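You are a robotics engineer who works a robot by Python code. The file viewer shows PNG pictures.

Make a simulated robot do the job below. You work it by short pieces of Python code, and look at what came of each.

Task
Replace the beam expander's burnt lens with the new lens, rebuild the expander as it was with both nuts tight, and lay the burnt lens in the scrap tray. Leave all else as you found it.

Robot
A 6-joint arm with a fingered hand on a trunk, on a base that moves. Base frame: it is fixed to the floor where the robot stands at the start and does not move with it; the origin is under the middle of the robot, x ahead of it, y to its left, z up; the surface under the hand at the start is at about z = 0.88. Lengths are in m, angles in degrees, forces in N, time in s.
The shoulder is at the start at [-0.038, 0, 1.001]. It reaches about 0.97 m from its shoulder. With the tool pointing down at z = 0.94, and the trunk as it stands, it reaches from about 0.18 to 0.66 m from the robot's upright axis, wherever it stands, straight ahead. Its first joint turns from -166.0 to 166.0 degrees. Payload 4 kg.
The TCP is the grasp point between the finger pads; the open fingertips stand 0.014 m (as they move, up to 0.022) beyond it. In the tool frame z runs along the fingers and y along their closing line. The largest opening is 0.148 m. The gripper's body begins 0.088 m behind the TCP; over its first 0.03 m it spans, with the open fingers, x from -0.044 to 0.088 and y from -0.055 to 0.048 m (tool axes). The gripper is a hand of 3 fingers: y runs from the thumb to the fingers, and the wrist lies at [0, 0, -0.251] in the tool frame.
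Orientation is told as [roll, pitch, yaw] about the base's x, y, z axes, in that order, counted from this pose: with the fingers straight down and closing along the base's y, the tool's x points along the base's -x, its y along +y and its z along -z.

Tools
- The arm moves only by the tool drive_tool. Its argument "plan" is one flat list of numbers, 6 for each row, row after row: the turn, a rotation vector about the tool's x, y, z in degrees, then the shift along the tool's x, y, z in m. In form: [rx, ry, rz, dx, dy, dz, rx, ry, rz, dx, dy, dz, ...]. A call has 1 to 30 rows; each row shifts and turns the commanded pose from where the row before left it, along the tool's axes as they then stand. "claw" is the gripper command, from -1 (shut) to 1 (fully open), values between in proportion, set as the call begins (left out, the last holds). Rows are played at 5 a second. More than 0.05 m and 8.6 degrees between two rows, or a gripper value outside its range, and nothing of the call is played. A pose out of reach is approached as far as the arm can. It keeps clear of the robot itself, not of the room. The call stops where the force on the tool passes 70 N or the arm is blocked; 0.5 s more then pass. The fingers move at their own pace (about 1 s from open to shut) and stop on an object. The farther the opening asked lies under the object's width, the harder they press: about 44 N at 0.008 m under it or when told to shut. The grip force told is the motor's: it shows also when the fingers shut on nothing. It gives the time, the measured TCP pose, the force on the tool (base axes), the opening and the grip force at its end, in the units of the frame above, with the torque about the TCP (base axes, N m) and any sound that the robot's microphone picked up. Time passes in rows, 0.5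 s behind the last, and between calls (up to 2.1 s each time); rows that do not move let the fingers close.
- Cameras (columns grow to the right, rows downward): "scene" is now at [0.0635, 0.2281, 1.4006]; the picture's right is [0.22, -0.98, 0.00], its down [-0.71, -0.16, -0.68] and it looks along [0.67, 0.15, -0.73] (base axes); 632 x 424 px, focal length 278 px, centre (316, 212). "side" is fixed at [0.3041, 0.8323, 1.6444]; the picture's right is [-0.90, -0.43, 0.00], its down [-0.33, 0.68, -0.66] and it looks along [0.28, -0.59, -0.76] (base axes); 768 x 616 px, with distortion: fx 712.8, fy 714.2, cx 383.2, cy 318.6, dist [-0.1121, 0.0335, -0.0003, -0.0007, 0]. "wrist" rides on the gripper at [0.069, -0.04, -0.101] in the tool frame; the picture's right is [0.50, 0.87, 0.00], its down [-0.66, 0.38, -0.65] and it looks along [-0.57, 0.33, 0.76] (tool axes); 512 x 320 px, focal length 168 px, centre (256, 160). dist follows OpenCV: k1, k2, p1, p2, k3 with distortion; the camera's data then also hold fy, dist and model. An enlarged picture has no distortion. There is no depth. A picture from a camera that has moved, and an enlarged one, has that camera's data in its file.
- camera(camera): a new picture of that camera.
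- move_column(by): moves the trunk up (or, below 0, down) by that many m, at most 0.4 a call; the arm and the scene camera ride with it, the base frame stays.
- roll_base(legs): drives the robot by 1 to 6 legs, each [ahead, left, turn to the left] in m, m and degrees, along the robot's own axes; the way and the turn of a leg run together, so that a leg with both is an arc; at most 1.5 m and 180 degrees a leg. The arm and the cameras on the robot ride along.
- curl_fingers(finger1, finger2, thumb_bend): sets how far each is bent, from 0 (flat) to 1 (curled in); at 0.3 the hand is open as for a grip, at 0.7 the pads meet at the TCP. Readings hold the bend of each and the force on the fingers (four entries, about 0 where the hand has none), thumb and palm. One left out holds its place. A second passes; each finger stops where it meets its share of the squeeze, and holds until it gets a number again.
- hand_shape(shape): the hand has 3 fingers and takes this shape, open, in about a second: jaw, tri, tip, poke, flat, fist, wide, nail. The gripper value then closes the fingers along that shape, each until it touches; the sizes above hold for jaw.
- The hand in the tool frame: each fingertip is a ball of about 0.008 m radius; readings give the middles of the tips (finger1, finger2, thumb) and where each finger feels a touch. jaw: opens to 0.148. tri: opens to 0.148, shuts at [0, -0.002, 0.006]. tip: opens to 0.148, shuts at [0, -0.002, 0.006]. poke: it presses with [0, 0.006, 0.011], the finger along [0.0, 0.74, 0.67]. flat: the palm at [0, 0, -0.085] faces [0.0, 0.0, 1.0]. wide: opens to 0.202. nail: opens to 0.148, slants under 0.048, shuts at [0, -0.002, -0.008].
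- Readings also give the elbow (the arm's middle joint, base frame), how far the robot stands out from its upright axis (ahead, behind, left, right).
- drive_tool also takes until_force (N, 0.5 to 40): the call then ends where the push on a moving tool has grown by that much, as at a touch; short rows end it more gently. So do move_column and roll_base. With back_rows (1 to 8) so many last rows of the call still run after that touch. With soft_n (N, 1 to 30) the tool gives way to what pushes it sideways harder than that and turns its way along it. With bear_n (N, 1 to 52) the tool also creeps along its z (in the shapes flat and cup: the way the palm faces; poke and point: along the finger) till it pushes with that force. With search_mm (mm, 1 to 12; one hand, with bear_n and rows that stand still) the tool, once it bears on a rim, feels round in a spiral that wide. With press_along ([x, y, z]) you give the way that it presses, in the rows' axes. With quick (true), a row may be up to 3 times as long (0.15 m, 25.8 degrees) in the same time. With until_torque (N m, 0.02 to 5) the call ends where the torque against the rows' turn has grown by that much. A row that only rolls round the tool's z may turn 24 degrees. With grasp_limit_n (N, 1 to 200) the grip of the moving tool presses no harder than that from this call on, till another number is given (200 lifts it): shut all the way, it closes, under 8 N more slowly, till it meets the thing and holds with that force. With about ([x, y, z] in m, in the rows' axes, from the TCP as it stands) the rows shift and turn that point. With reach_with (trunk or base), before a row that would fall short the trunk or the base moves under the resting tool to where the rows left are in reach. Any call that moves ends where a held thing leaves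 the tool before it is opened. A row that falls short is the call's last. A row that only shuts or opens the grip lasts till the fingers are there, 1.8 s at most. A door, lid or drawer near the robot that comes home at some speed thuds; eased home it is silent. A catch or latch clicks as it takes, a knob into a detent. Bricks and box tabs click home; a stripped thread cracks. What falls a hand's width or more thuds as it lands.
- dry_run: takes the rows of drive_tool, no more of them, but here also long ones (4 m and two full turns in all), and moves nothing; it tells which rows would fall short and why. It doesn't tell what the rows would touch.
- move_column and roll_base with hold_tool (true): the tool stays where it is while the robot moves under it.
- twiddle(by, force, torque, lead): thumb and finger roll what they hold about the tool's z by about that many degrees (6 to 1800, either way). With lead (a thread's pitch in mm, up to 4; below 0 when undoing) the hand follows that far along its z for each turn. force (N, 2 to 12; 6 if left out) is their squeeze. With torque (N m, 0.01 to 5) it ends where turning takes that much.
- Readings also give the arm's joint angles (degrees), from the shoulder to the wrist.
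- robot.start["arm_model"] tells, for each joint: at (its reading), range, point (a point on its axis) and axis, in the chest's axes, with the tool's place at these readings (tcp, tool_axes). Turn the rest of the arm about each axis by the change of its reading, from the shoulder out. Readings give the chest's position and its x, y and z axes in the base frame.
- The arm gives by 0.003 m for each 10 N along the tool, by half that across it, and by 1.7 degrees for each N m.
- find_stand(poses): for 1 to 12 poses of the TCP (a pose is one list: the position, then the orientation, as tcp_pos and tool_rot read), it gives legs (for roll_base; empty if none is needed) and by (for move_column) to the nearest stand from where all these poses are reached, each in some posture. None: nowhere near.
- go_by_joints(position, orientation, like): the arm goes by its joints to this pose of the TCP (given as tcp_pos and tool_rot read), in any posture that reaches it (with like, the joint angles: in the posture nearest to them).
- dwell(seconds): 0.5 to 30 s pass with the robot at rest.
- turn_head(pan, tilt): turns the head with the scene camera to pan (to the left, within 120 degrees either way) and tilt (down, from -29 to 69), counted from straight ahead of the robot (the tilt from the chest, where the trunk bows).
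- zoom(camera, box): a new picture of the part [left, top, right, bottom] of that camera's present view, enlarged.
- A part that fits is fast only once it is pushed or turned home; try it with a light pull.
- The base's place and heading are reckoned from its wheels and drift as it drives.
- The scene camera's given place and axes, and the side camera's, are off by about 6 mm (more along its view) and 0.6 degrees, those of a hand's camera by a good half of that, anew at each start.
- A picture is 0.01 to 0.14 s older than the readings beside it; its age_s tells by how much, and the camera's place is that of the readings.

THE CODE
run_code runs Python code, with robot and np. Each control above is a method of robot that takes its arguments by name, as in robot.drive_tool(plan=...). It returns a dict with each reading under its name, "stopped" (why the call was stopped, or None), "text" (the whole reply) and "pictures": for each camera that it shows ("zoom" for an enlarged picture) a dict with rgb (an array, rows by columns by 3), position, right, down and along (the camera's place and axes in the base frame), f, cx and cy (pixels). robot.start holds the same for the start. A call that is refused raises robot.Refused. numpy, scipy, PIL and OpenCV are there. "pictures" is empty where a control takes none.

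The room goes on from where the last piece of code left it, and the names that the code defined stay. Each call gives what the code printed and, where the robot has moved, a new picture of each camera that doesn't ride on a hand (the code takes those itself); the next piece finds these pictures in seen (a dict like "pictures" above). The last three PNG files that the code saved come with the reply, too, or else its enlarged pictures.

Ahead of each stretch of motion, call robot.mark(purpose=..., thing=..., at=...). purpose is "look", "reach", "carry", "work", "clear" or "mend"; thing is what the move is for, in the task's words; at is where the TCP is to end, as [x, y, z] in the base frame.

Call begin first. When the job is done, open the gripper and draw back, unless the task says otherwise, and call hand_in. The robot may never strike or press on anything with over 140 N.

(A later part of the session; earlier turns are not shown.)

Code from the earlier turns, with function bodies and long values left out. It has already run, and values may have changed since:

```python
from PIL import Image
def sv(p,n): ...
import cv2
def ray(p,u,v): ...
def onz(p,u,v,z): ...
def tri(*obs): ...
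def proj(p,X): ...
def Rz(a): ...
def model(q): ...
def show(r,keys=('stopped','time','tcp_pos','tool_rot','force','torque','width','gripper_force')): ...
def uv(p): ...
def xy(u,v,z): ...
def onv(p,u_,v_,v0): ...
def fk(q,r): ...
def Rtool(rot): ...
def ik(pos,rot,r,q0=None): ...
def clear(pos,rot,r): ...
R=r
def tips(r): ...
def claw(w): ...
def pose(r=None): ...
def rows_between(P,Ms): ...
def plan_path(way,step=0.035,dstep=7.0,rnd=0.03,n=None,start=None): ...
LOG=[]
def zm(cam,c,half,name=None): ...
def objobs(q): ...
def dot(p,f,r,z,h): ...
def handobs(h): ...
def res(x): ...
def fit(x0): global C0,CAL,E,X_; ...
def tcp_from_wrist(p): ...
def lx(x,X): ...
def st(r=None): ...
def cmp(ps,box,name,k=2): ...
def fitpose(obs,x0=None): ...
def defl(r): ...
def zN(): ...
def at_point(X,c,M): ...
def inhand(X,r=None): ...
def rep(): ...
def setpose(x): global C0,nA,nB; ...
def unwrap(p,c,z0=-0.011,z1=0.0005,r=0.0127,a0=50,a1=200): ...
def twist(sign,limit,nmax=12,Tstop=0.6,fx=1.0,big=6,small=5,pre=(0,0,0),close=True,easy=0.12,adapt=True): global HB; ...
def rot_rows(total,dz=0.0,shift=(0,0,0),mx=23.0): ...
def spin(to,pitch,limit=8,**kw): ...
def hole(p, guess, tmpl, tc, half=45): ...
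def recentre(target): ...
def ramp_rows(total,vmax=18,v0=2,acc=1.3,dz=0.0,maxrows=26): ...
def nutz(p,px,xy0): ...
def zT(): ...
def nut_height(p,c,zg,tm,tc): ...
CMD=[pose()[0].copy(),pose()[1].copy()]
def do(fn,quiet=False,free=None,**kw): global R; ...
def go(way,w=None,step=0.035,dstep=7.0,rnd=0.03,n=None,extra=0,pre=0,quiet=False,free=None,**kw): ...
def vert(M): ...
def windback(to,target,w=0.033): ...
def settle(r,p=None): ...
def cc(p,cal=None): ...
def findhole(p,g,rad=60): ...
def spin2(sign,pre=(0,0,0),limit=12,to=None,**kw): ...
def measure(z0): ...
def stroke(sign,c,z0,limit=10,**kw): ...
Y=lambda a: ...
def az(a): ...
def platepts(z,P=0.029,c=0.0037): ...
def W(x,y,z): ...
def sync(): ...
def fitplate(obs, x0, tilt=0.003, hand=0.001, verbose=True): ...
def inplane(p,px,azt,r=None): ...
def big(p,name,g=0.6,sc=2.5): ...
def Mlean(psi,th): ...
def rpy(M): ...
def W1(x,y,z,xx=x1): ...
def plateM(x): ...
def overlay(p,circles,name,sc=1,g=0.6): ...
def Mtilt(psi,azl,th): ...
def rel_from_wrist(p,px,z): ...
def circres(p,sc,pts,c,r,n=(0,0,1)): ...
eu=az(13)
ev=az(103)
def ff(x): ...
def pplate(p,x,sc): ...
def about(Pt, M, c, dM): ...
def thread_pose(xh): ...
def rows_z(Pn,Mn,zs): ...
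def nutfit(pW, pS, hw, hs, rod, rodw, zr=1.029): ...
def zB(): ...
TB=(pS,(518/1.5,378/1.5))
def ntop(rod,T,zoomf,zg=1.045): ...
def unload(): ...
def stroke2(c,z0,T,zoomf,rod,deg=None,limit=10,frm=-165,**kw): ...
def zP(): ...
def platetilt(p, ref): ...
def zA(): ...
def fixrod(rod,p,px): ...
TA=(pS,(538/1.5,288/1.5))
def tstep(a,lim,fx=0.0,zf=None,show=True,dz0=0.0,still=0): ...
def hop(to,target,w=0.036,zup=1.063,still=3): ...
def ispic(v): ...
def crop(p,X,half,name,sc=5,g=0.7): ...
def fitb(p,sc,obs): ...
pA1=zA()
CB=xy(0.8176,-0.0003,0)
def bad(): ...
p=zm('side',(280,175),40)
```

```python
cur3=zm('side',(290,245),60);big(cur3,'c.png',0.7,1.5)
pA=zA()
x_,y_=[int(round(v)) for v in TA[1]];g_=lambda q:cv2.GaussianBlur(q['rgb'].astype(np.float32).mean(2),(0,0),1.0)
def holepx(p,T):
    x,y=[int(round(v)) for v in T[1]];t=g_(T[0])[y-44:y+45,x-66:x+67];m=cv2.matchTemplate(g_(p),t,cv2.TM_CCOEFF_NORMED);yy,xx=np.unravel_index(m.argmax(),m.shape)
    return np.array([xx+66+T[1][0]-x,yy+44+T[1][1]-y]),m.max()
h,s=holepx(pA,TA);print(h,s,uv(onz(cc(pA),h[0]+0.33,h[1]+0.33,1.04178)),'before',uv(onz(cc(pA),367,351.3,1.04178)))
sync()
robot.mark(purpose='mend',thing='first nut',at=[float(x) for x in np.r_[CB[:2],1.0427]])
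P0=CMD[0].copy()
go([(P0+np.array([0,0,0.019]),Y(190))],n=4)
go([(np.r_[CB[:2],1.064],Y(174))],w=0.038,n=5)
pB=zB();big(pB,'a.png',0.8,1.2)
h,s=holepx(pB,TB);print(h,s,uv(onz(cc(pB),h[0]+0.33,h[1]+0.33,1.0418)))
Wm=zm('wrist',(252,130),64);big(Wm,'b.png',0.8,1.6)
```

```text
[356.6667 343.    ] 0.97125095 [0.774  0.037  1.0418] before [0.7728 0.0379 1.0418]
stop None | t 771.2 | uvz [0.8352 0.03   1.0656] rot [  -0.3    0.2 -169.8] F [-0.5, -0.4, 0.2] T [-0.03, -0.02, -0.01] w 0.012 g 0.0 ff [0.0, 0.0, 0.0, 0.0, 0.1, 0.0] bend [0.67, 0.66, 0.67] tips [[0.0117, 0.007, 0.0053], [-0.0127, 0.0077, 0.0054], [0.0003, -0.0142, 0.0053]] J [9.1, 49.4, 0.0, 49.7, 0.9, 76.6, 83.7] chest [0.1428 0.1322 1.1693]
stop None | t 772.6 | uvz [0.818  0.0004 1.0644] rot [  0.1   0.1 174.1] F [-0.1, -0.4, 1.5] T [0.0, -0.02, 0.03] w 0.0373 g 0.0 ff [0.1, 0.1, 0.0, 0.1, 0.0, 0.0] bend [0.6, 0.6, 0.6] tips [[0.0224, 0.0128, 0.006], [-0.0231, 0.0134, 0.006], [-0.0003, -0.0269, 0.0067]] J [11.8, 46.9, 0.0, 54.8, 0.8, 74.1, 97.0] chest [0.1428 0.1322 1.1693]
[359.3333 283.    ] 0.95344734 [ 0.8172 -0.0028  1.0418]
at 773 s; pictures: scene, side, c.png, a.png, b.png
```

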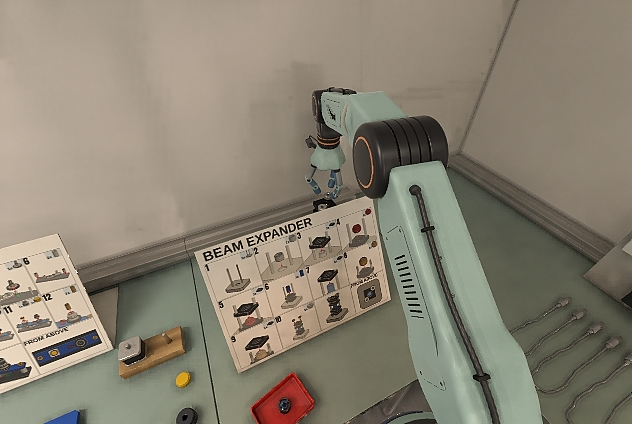

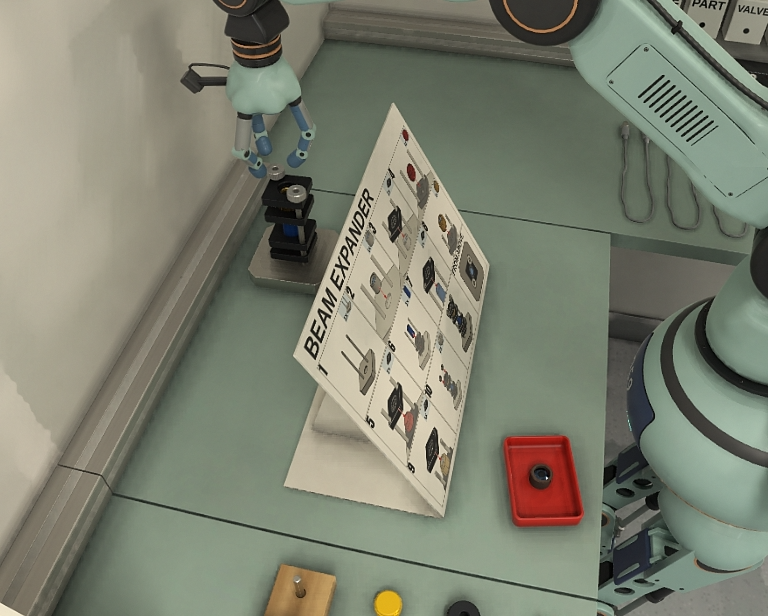

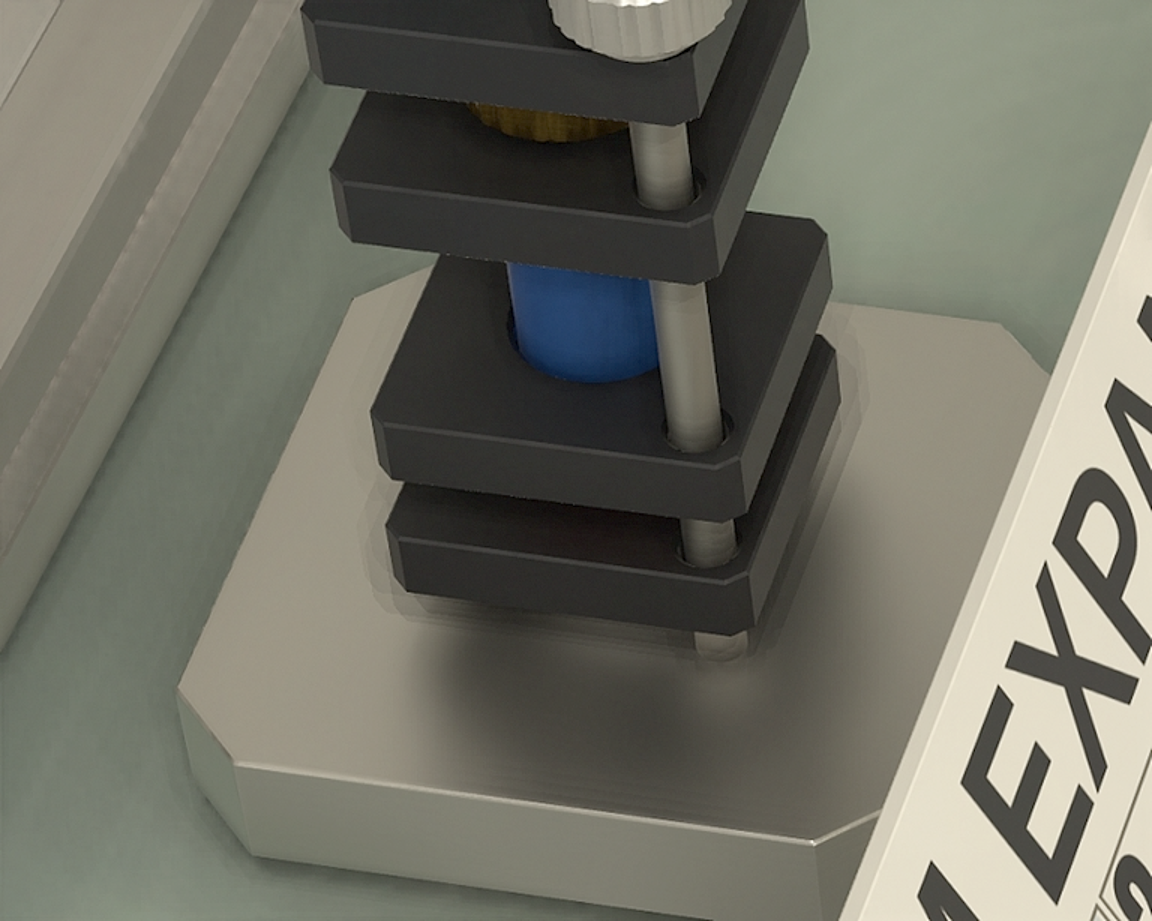

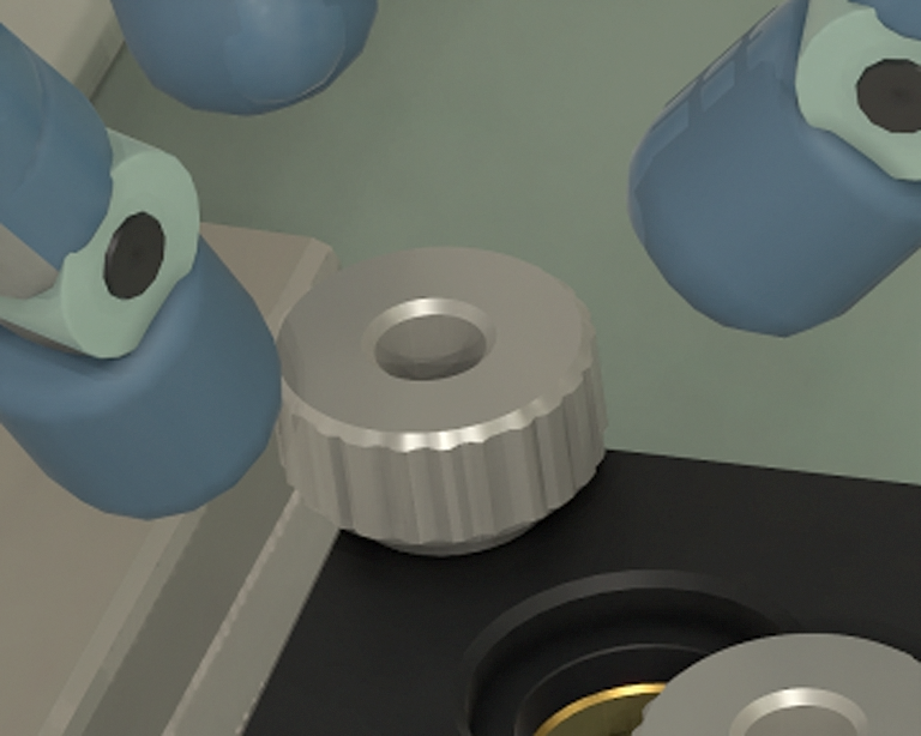

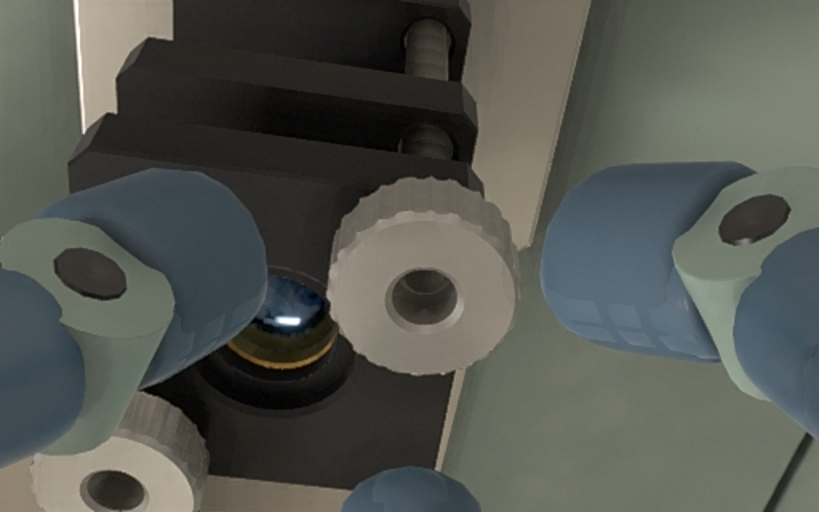

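```python
RB2=xy(0.8172,-0.0028,1.0357);RA2=xy(0.7740,0.0370,1.0357);NUT=RB2.copy()
go([(xy(0.8173,-0.0029,1.054),Y(174)),(xy(0.8173,-0.0029,1.0423),Y(174))],w=0.036,n=5,rnd=0.005)
Wm=zm('wrist',(252,150),64);h,sc=findhole(Wm,(256,166),35);q=inhand(onz(cc(Wm),*h,R['tcp_pos'][2]));print(h,sc,q*1000);big(Wm,'c.png',0.8,1.6)
pB=zB();big(pB,'a.png',0.8,1.2)
```

```text
stop None | t 773.9 | uvz [ 0.8163 -0.0038  1.0432] rot [  0.1   0.1 174.2] F [-0.5, 0.4, 0.8] T [0.0, 0.05, 0.01] w 0.0356 g 0.0 ff [0.0, 0.2, 0.0, 0.0, 0.0, 0.0] bend [0.6, 0.6, 0.6] tips [[0.0224, 0.0128, 0.006], [-0.0221, 0.0127, 0.0054], [-0.0005, -0.0261, 0.0059]] J [12.1, 47.7, 0.0, 57.0, 0.8, 71.2, 96.6] chest [0.1428 0.1322 1.1693]
(np.int64(245), np.int64(158)) 0.93 [ 2.0551 -2.5475 -0.0005]
at 774 s; pictures: scene, side, c.png, a.png
```

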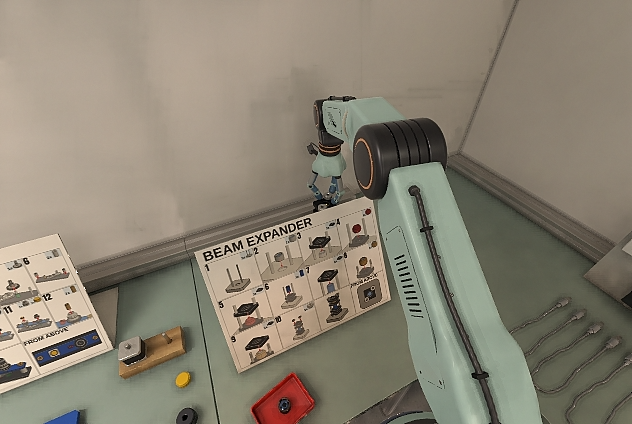

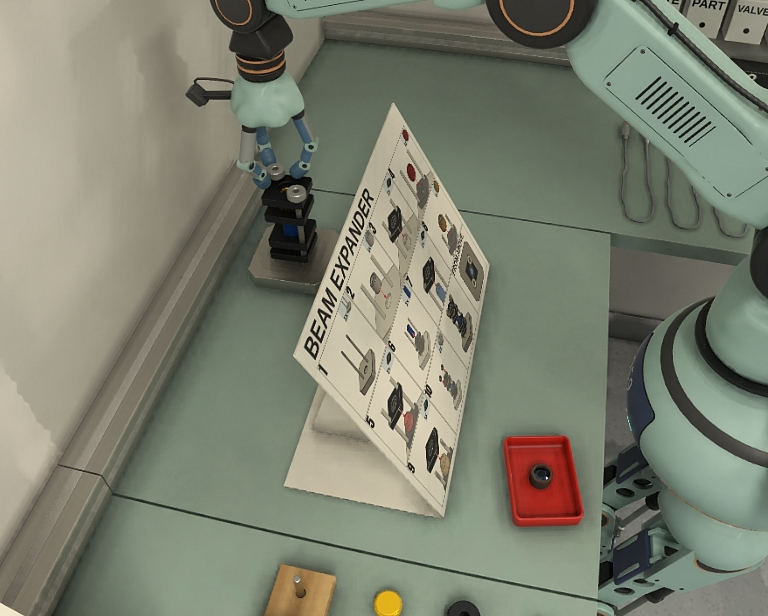

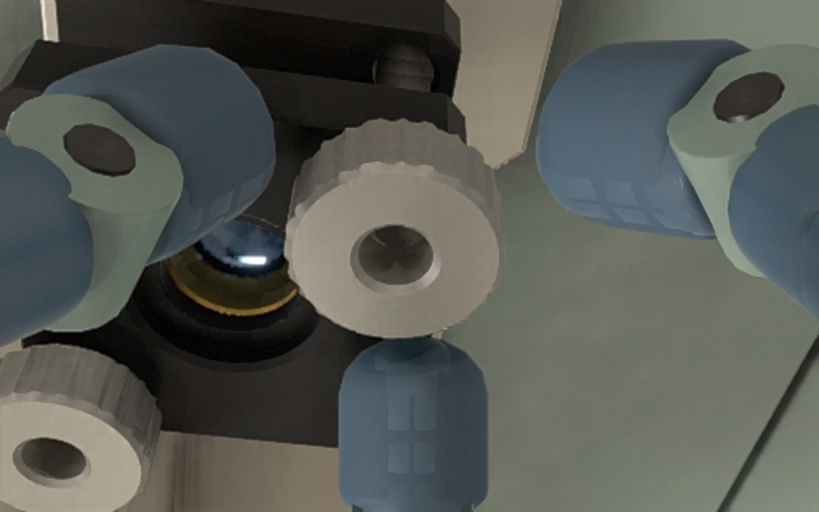

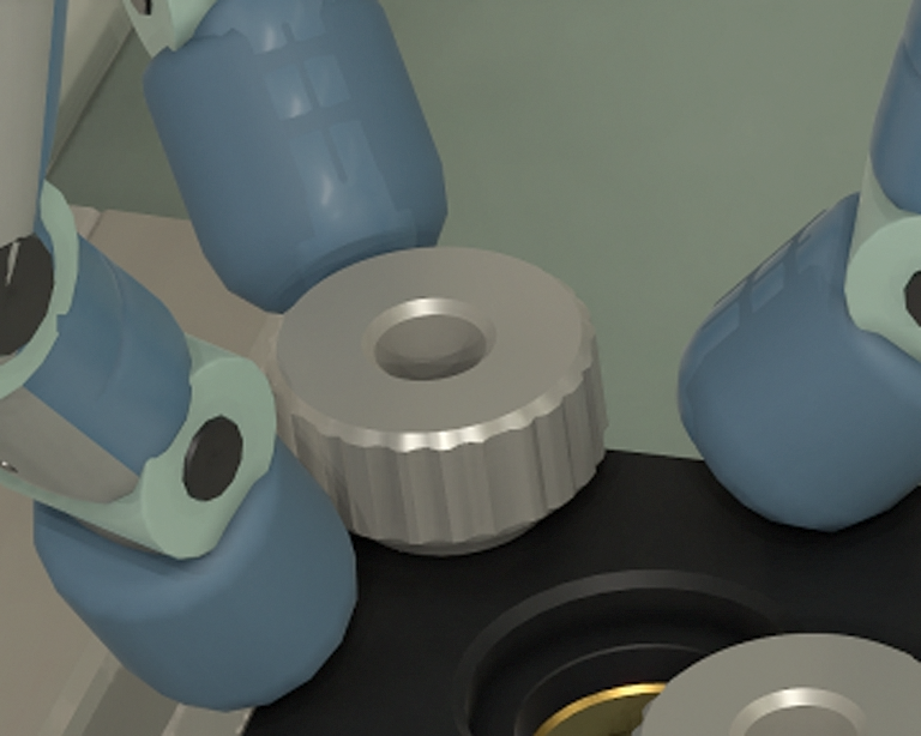

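```python
z_=R['tcp_pos'][2]
dq=inhand(onz(cc(Wm),247,161,z_-0.0006))-inhand(onz(cc(Wm),255,165.5,z_));print(dq*1000)
robot.mark(purpose='work',thing='first nut',at=[float(x) for x in np.r_[RB2[:2],1.0426]])
do('drive_tool',quiet=True,plan=[0,0,0,float(dq[0]),float(dq[1]),0.0006]+[0.0]*36,claw=claw(0.012),grasp_limit_n=36,free=False);rep()
print(uv(R['tcp_pos']))
Wm=zm('wrist',(252,150),64);h,sc=findhole(Wm,(256,166),35);print(h,sc);big(Wm,'c.png',0.8,1.6)
pB=zB();big(pB,'a.png',0.8,1.2)
```

```text
[-0.2421 -1.5554  0.598 ]
yaw 174.1 nut [0.6 0.7 5. ] Ftool [-0.5  0.8 -0.2] Tz -0.04 Tnut -0.04 ff [22.0, 22.8, 0.0, 0.0, 21.1, 0.0] g 24.6 d [-0.4, -0.5, 0.6] r [17.2, 16.7, 16.7] z [0.0038, 0.006, 0.0041] b [0.65, 0.66, 0.64] None
[ 0.8169 -0.0019  1.0407]
(np.int64(253), np.int64(168)) 0.89
at 775 s; pictures: scene, side, c.png, a.png
```

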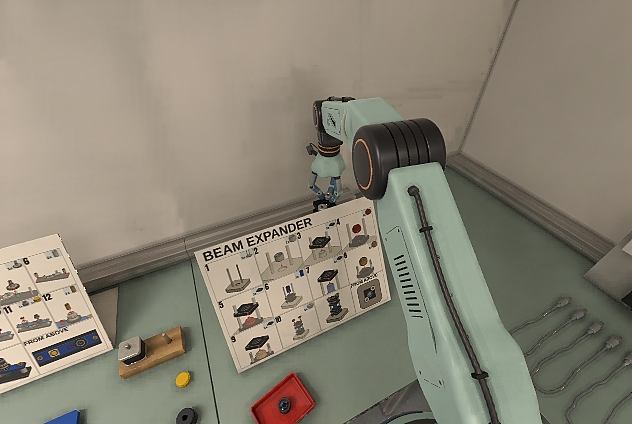

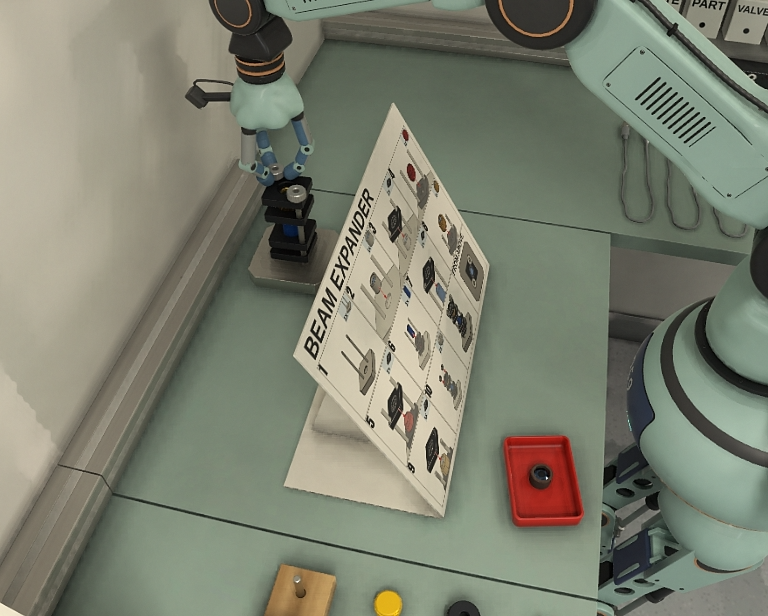

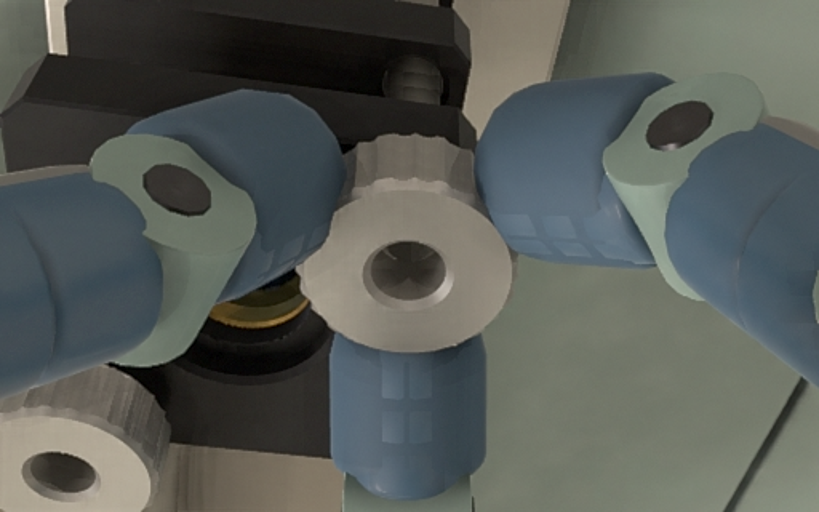

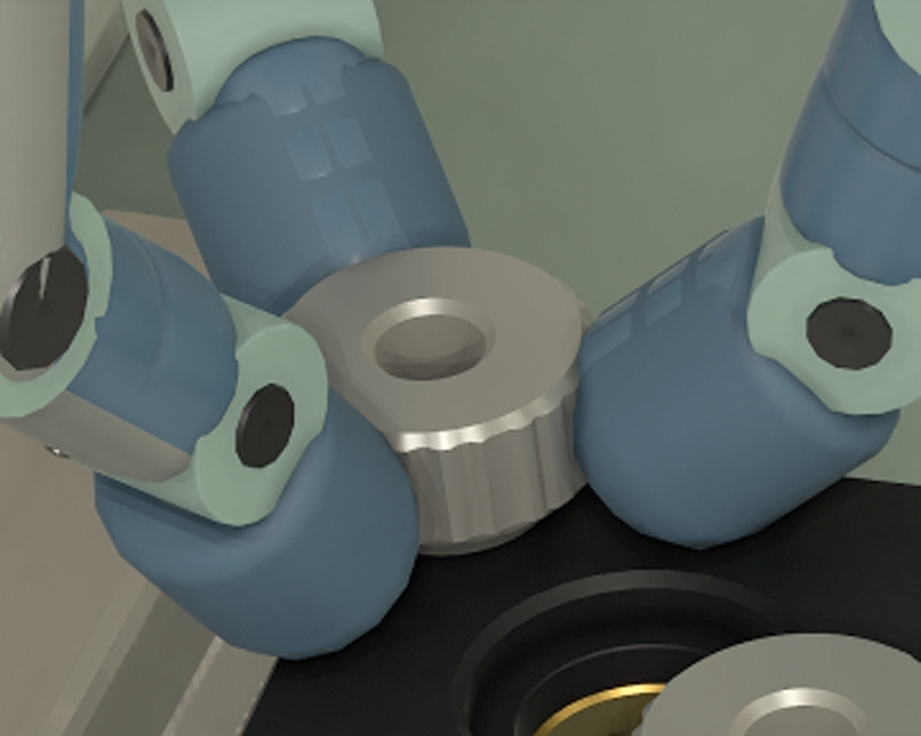

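```python
def zB2(): return zm('side',(277,170),24)
HB=[(R,zB2())]
T=tstep(6,42,zf=zB2,dz0=-0.0005)
T=tstep(6,42,zf=zB2,dz0=-0.0003)
Tmax=T;why='steps'
for i in range(12):
    d=-np.array(defl(R)[0][:2])
    if T>=0.51: why='reached';break
    if d.min()<-1.0 or d.max()>6.5 or np.hypot(*R['force'][:2])>6.5: why='unsafe';break
    a=float(np.clip((3.6-d.mean())/0.31*0.7,0.3,3.5 if T<0.35 else 2.0))
    T=tstep(a,42,fx=0.5,zf=zB2);Tmax=max(T,Tmax)
print(why,Tmax)
unload()
robot.mark(purpose='clear',thing='first nut',at=[float(x) for x in CMD[0]])
do('drive_tool',quiet=True,plan=[0,0,-2,0,0,0,0,0,-2,0,0,0]+[0.0]*30,claw=claw(0.04),grasp_limit_n=22);rep()
HB.append((R,zB2()))
big(HB[-1][1],'a.png',0.8,1.2)
ims=[unwrap(p_,np.r_[RB2[:2],1.0418],a0=100,a1=220) for r_,p_ in HB]
Image.fromarray(np.vstack([im[40:120] for im in ims])).save('b.png')
```

```text
J7 102.9 T 0.06 Ft [-1.9  0.1 -0.7] ff [30.6, 28.0] 28.2 g 41.9 d [-1.6, -1.6, -0.3] r [17.5, 17.4, 15.8] tz [4.4, 4.1, 3.6] z 1.0411  []
J7 108.8 T 0.15 Ft [-2.5  1.2  0. ] ff [41.7, 35.4] 39.0 g 42.0 d [-1.2, -4.0, -0.3] r [19.2, 15.8, 15.8] tz [3.3, 3.4, 3.6] z 1.0411  []
J7 111.0 T 0.22 Ft [-4.2  1.6  0.2] ff [42.3, 35.6] 40.1 g 42.0 d [-1.2, -4.0, -0.3] r [19.2, 15.2, 15.8] tz [3.3, 3.9, 3.6] z 1.0412  []
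J7 112.9 T 0.28 Ft [-3.6 -1.7  1.3] ff [43.0, 35.2] 41.7 g 41.9 d [-3.8, -4.0, -0.3] r [19.9, 15.2, 15.8] tz [4.9, 3.9, 3.6] z 1.0406  []
J7 113.5 T 0.33 Ft [-2.6 -0.9 -1.1] ff [43.2, 35.5] 42.6 g 42.0 d [-3.8, -4.0, -0.3] r [19.9, 15.2, 15.8] tz [4.9, 3.9, 3.6] z 1.0417  []
J7 113.4 T 0.35 Ft [-2.7 -1.1 -0.6] ff [42.8, 36.1] 41.8 g 42.2 d [-3.8, -4.0, -0.3] r [19.9, 15.2, 15.8] tz [4.9, 3.9, 3.6] z 1.0419  []
J7 113.6 T 0.44 Ft [-2.1 -0.4  0.4] ff [42.0, 35.9] 43.6 g 42.0 d [-1.3, -3.3, -0.3] r [19.3, 14.2, 15.8] tz [5.5, 4.2, 3.6] z 1.0418  []
J7 115.8 T 0.38 Ft [ 2.3 -1.3  0.1] ff [37.9, 42.1] 40.2 g 42.1 d [0.8, -4.6, -0.3] r [18.2, 16.1, 15.8] tz [4.0, 4.1, 3.6] z 1.0416  []
J7 117.7 T 0.4 Ft [ 4.7 -1.  -1.1] ff [38.0, 41.2] 42.2 g 41.8 d [0.8, -3.1, 0.1] r [18.2, 15.8, 17.1] tz [4.0, 4.5, 3.8] z 1.0412  []
J7 120.1 T -0.01 Ft [-0.2  0.7 -0. ] ff [0.0, 0.0] 0.0 g 40.0 d [16.3, 17.8, 0.2] r [24.9, 22.9, 9.6] tz [-22.7, -16.2, -12.4] z 1.0431  []
unsafe 0.44
yaw 154.5 nut [ 1.6 -3.6 16.8] Ftool [  0.6   6.5 -16.5] Tz 0.04 Tnut 0.05 ff [13.8, 11.4, 0.1, 0.1, 0.1, 0.1] g 5.3 d [1.0, -0.5, 0.1] r [4.6, 10.9, 67.0] z [0.0007, 0.0055, 0.0083] b [0.73, 0.69, 0.45] None
at 784 s; pictures: scene, side, a.png, b.png
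```

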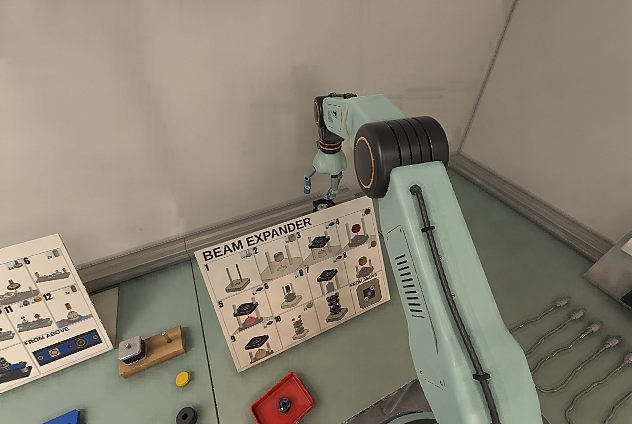

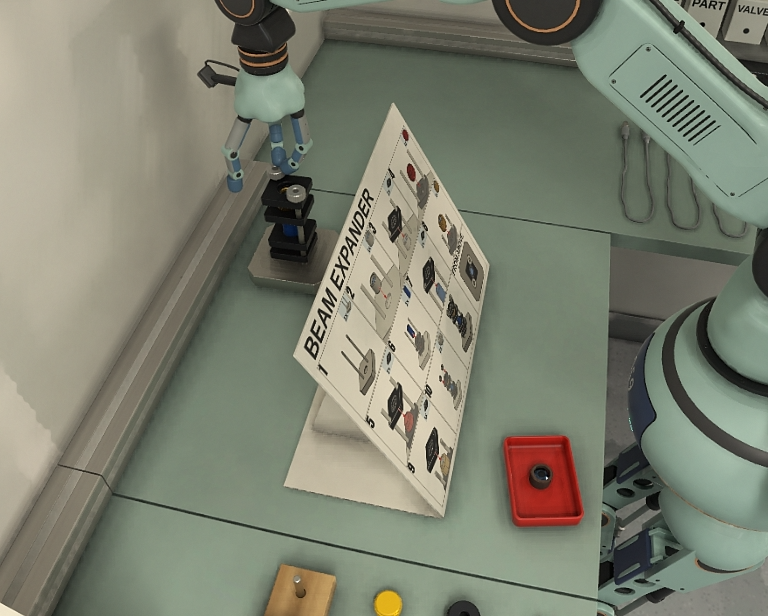

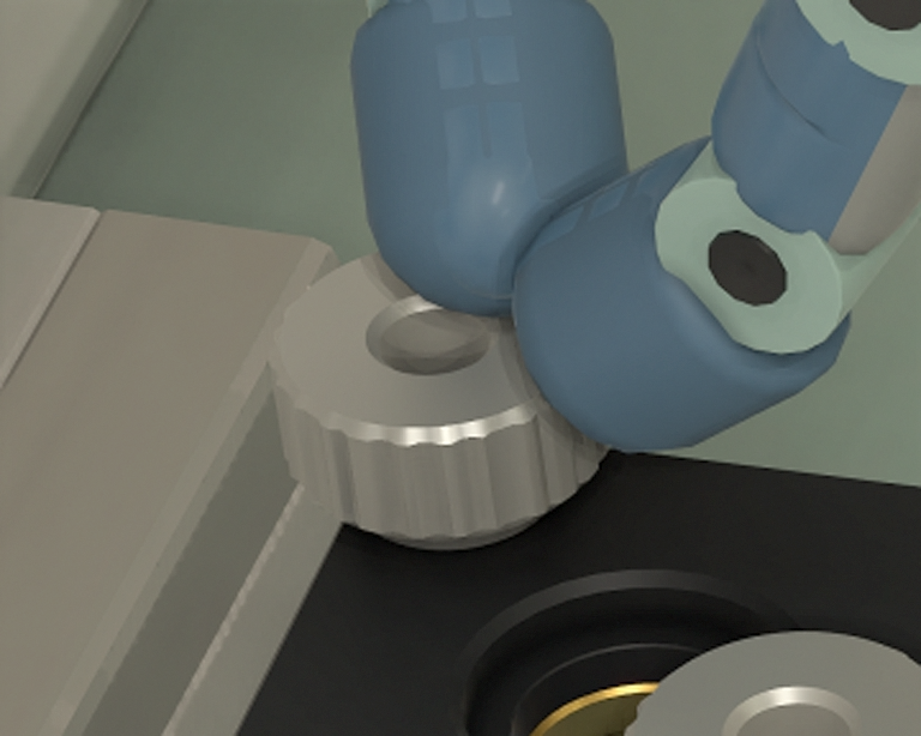

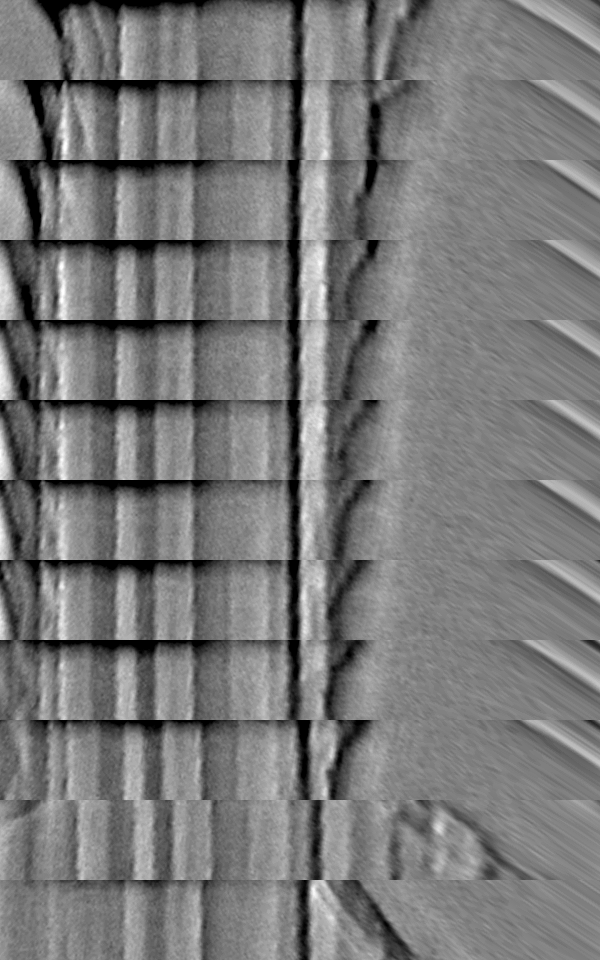

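```python
print(R['text'])
P,M=pose();F=np.array(R['force'])
CMD[0]=CMD[0].copy()
P0=CMD[0].copy();print(uv(P0),uv(P))
robot.mark(purpose='mend',thing='first nut',at=[float(x) for x in np.r_[P[:2],1.075]])
Fh=np.r_[F[:2],0]*0.0003
PP=[P0]+[P0+Fh*min(1,k/0.008)+np.array([0,0,k]) for k in (0.002,0.004,0.006,0.008,0.011,0.015,0.020,0.026,0.031,0.034)]
do('drive_tool',plan=rows_between(PP,[CMD[1]]*len(PP)))
pB=zB2();big(pB,'a.png',0.8,1.2)
h,s=holepx(pB,TB);print(h,s,uv(onz(cc(pB),h[0]+0.33,h[1]+0.33,1.0418)))
pA=zA();h,s=holepx(pA,TA);print(h,s,uv(onz(cc(pA),h[0]+0.33,h[1]+0.33,1.04178)))
p=zm('side',(290,220),95);big(p,'b.png',0.7,1.5)
```

```text
time: 783.5
tcp_pos: [0.7938, 0.1787, 1.0532]
tool_rot: [0.3, 0.1, 154.6]
force: [-3.5, -7.2, 21.1]
mean force: [-2.25, -6.04, 16.57]
torque: [-0.07, 0.07, 0.04]
width: 0.059
gripper_force: 5.3
shape: tip
bend: [0.73, 0.69, 0.45]
finger forces: [13.8, 11.4, 0.1, 0.1, 0.1, 0.1]
fingertips: [[0.0034, 0.0031, 0.0007], [-0.0092, 0.0059, 0.0055], [0.0001, -0.067, 0.0083]]
touch: [[0.0001, 0.0032, 0.0091], [-0.0055, 0.0029, 0.0084], -]
joint angles: [12.1, 47.1, 0.0, 56.7, 0.6, 72.1, 116.2]
elbow: [0.458, 0.1782, 1.3728]
joints allow a turn about the tool's z of: [50.0, -280.0]
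trunk travel left (down, up): [-0.314, 0.003]
robot x, y, heading: [0.1478, 0.1692, 13.0]
stands out: [0.74, 0.26, 0.36, 0.26]
chest position: [0.108, 0.1588, 1.1695]
chest axes: [[0.9717, 0.2252, -0.071], [-0.2257, 0.9742, 0.0003], [0.0692, 0.0157, 0.9975]]
head pan, tilt: [-25.0, 42.0]
[0.8153 0.0006 1.0431] [ 0.8137 -0.0045  1.0526]
stop None | t 786.2 | uvz [ 0.8145 -0.0044  1.0768] rot [  0.1  -0.  154.6] F [-0.7, -0.6, -0.7] T [-0.01, 0.01, -0.01] w 0.0425 g 6.9 ff [0.1, 0.0, 0.0, 0.0, 0.1, 0.0] bend [0.62, 0.62, 0.57] tips [[0.0198, 0.0124, 0.0058], [-0.0203, 0.0113, 0.0049], [-0.0004, -0.0309, 0.0048]] J [12.3, 46.0, 0.0, 54.5, 0.9, 75.5, 116.0] chest [0.1433 0.1321 1.1681]
[362.3333 278.    ] 0.9608493 [ 0.8172 -0.0036  1.0418]
[350.6667 342.    ] 0.98133624 [0.7746 0.037  1.0418]
at 786 s; pictures: scene, side, a.png, b.png
```

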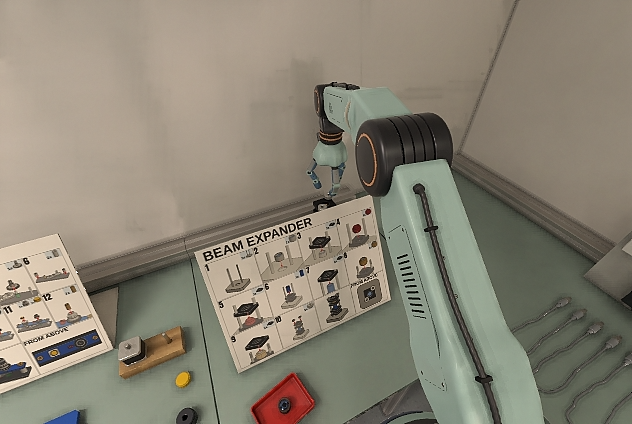

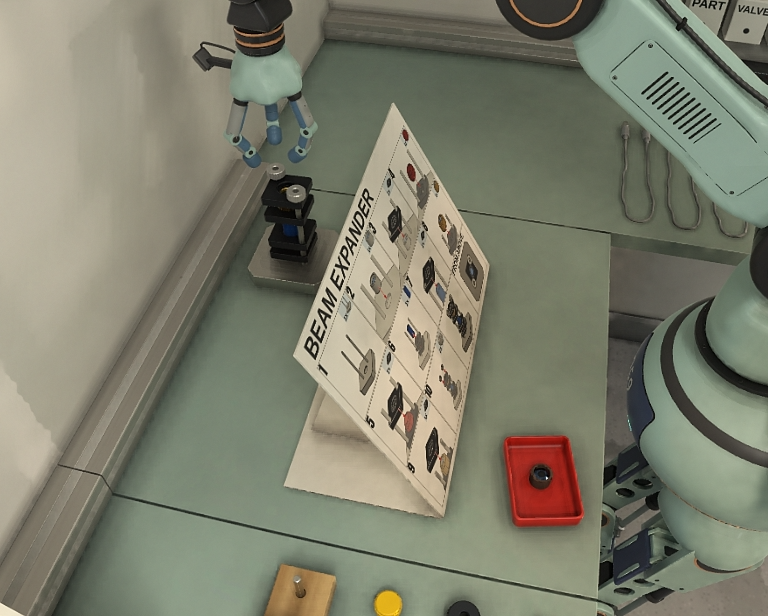

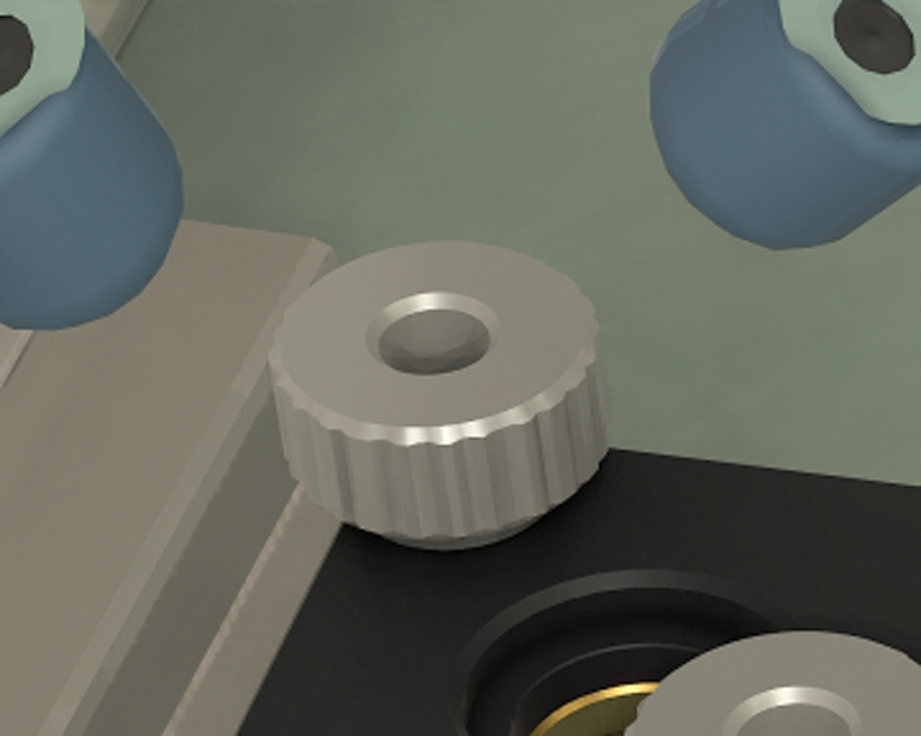

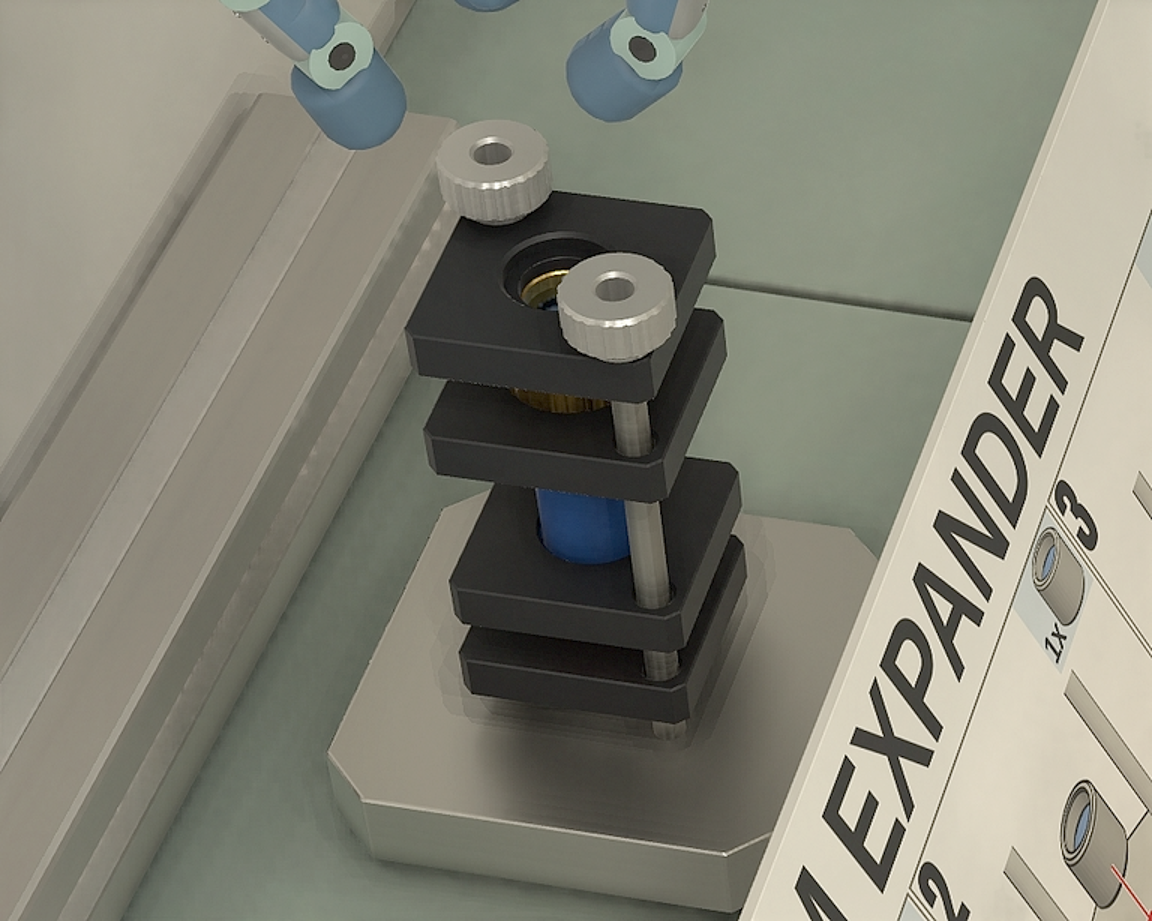

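```python
def centre(p,T,z):
    h,s=holepx(p,T);return onz(cc(p),h[0]+0.33,h[1]+0.33,z)
def knurl(p,T,z=1.0418): return unwrap(p,centre(p,T,z),a0=80,a1=190)[50:170]
a,b=knurl(HB[0][1],TB),knurl(pB,TB)
c,d=knurl(pA1,TA),knurl(pA,TA)
Image.fromarray(np.vstack([a,b,c,d])).resize((1100,960)).save('a.png')
for u_,w_,lo,hi in ((a,b,210,420),(c,d,150,450)):
    m=cv2.matchTemplate(w_.astype(np.float32).mean(0)[None,:],u_.astype(np.float32).mean(0)[None,lo:hi],cv2.TM_CCOEFF_NORMED)[0];print('turn deg',(m.argmax()-lo)*0.2,m.max())
cur4=robot.zoom(camera='side',box=[250,150,320,210])['pictures']['zoom'];cur4['cam']='side'
cur5=zm('side',(290,245),56)
big(cur4,'b.png',0.7,1.5);big(cur5,'c.png',0.7,1.5)
```

```text
turn deg -0.8 0.9132063
turn deg -2.0 0.91707134
at 786 s; pictures: a.png, b.png, c.png
```

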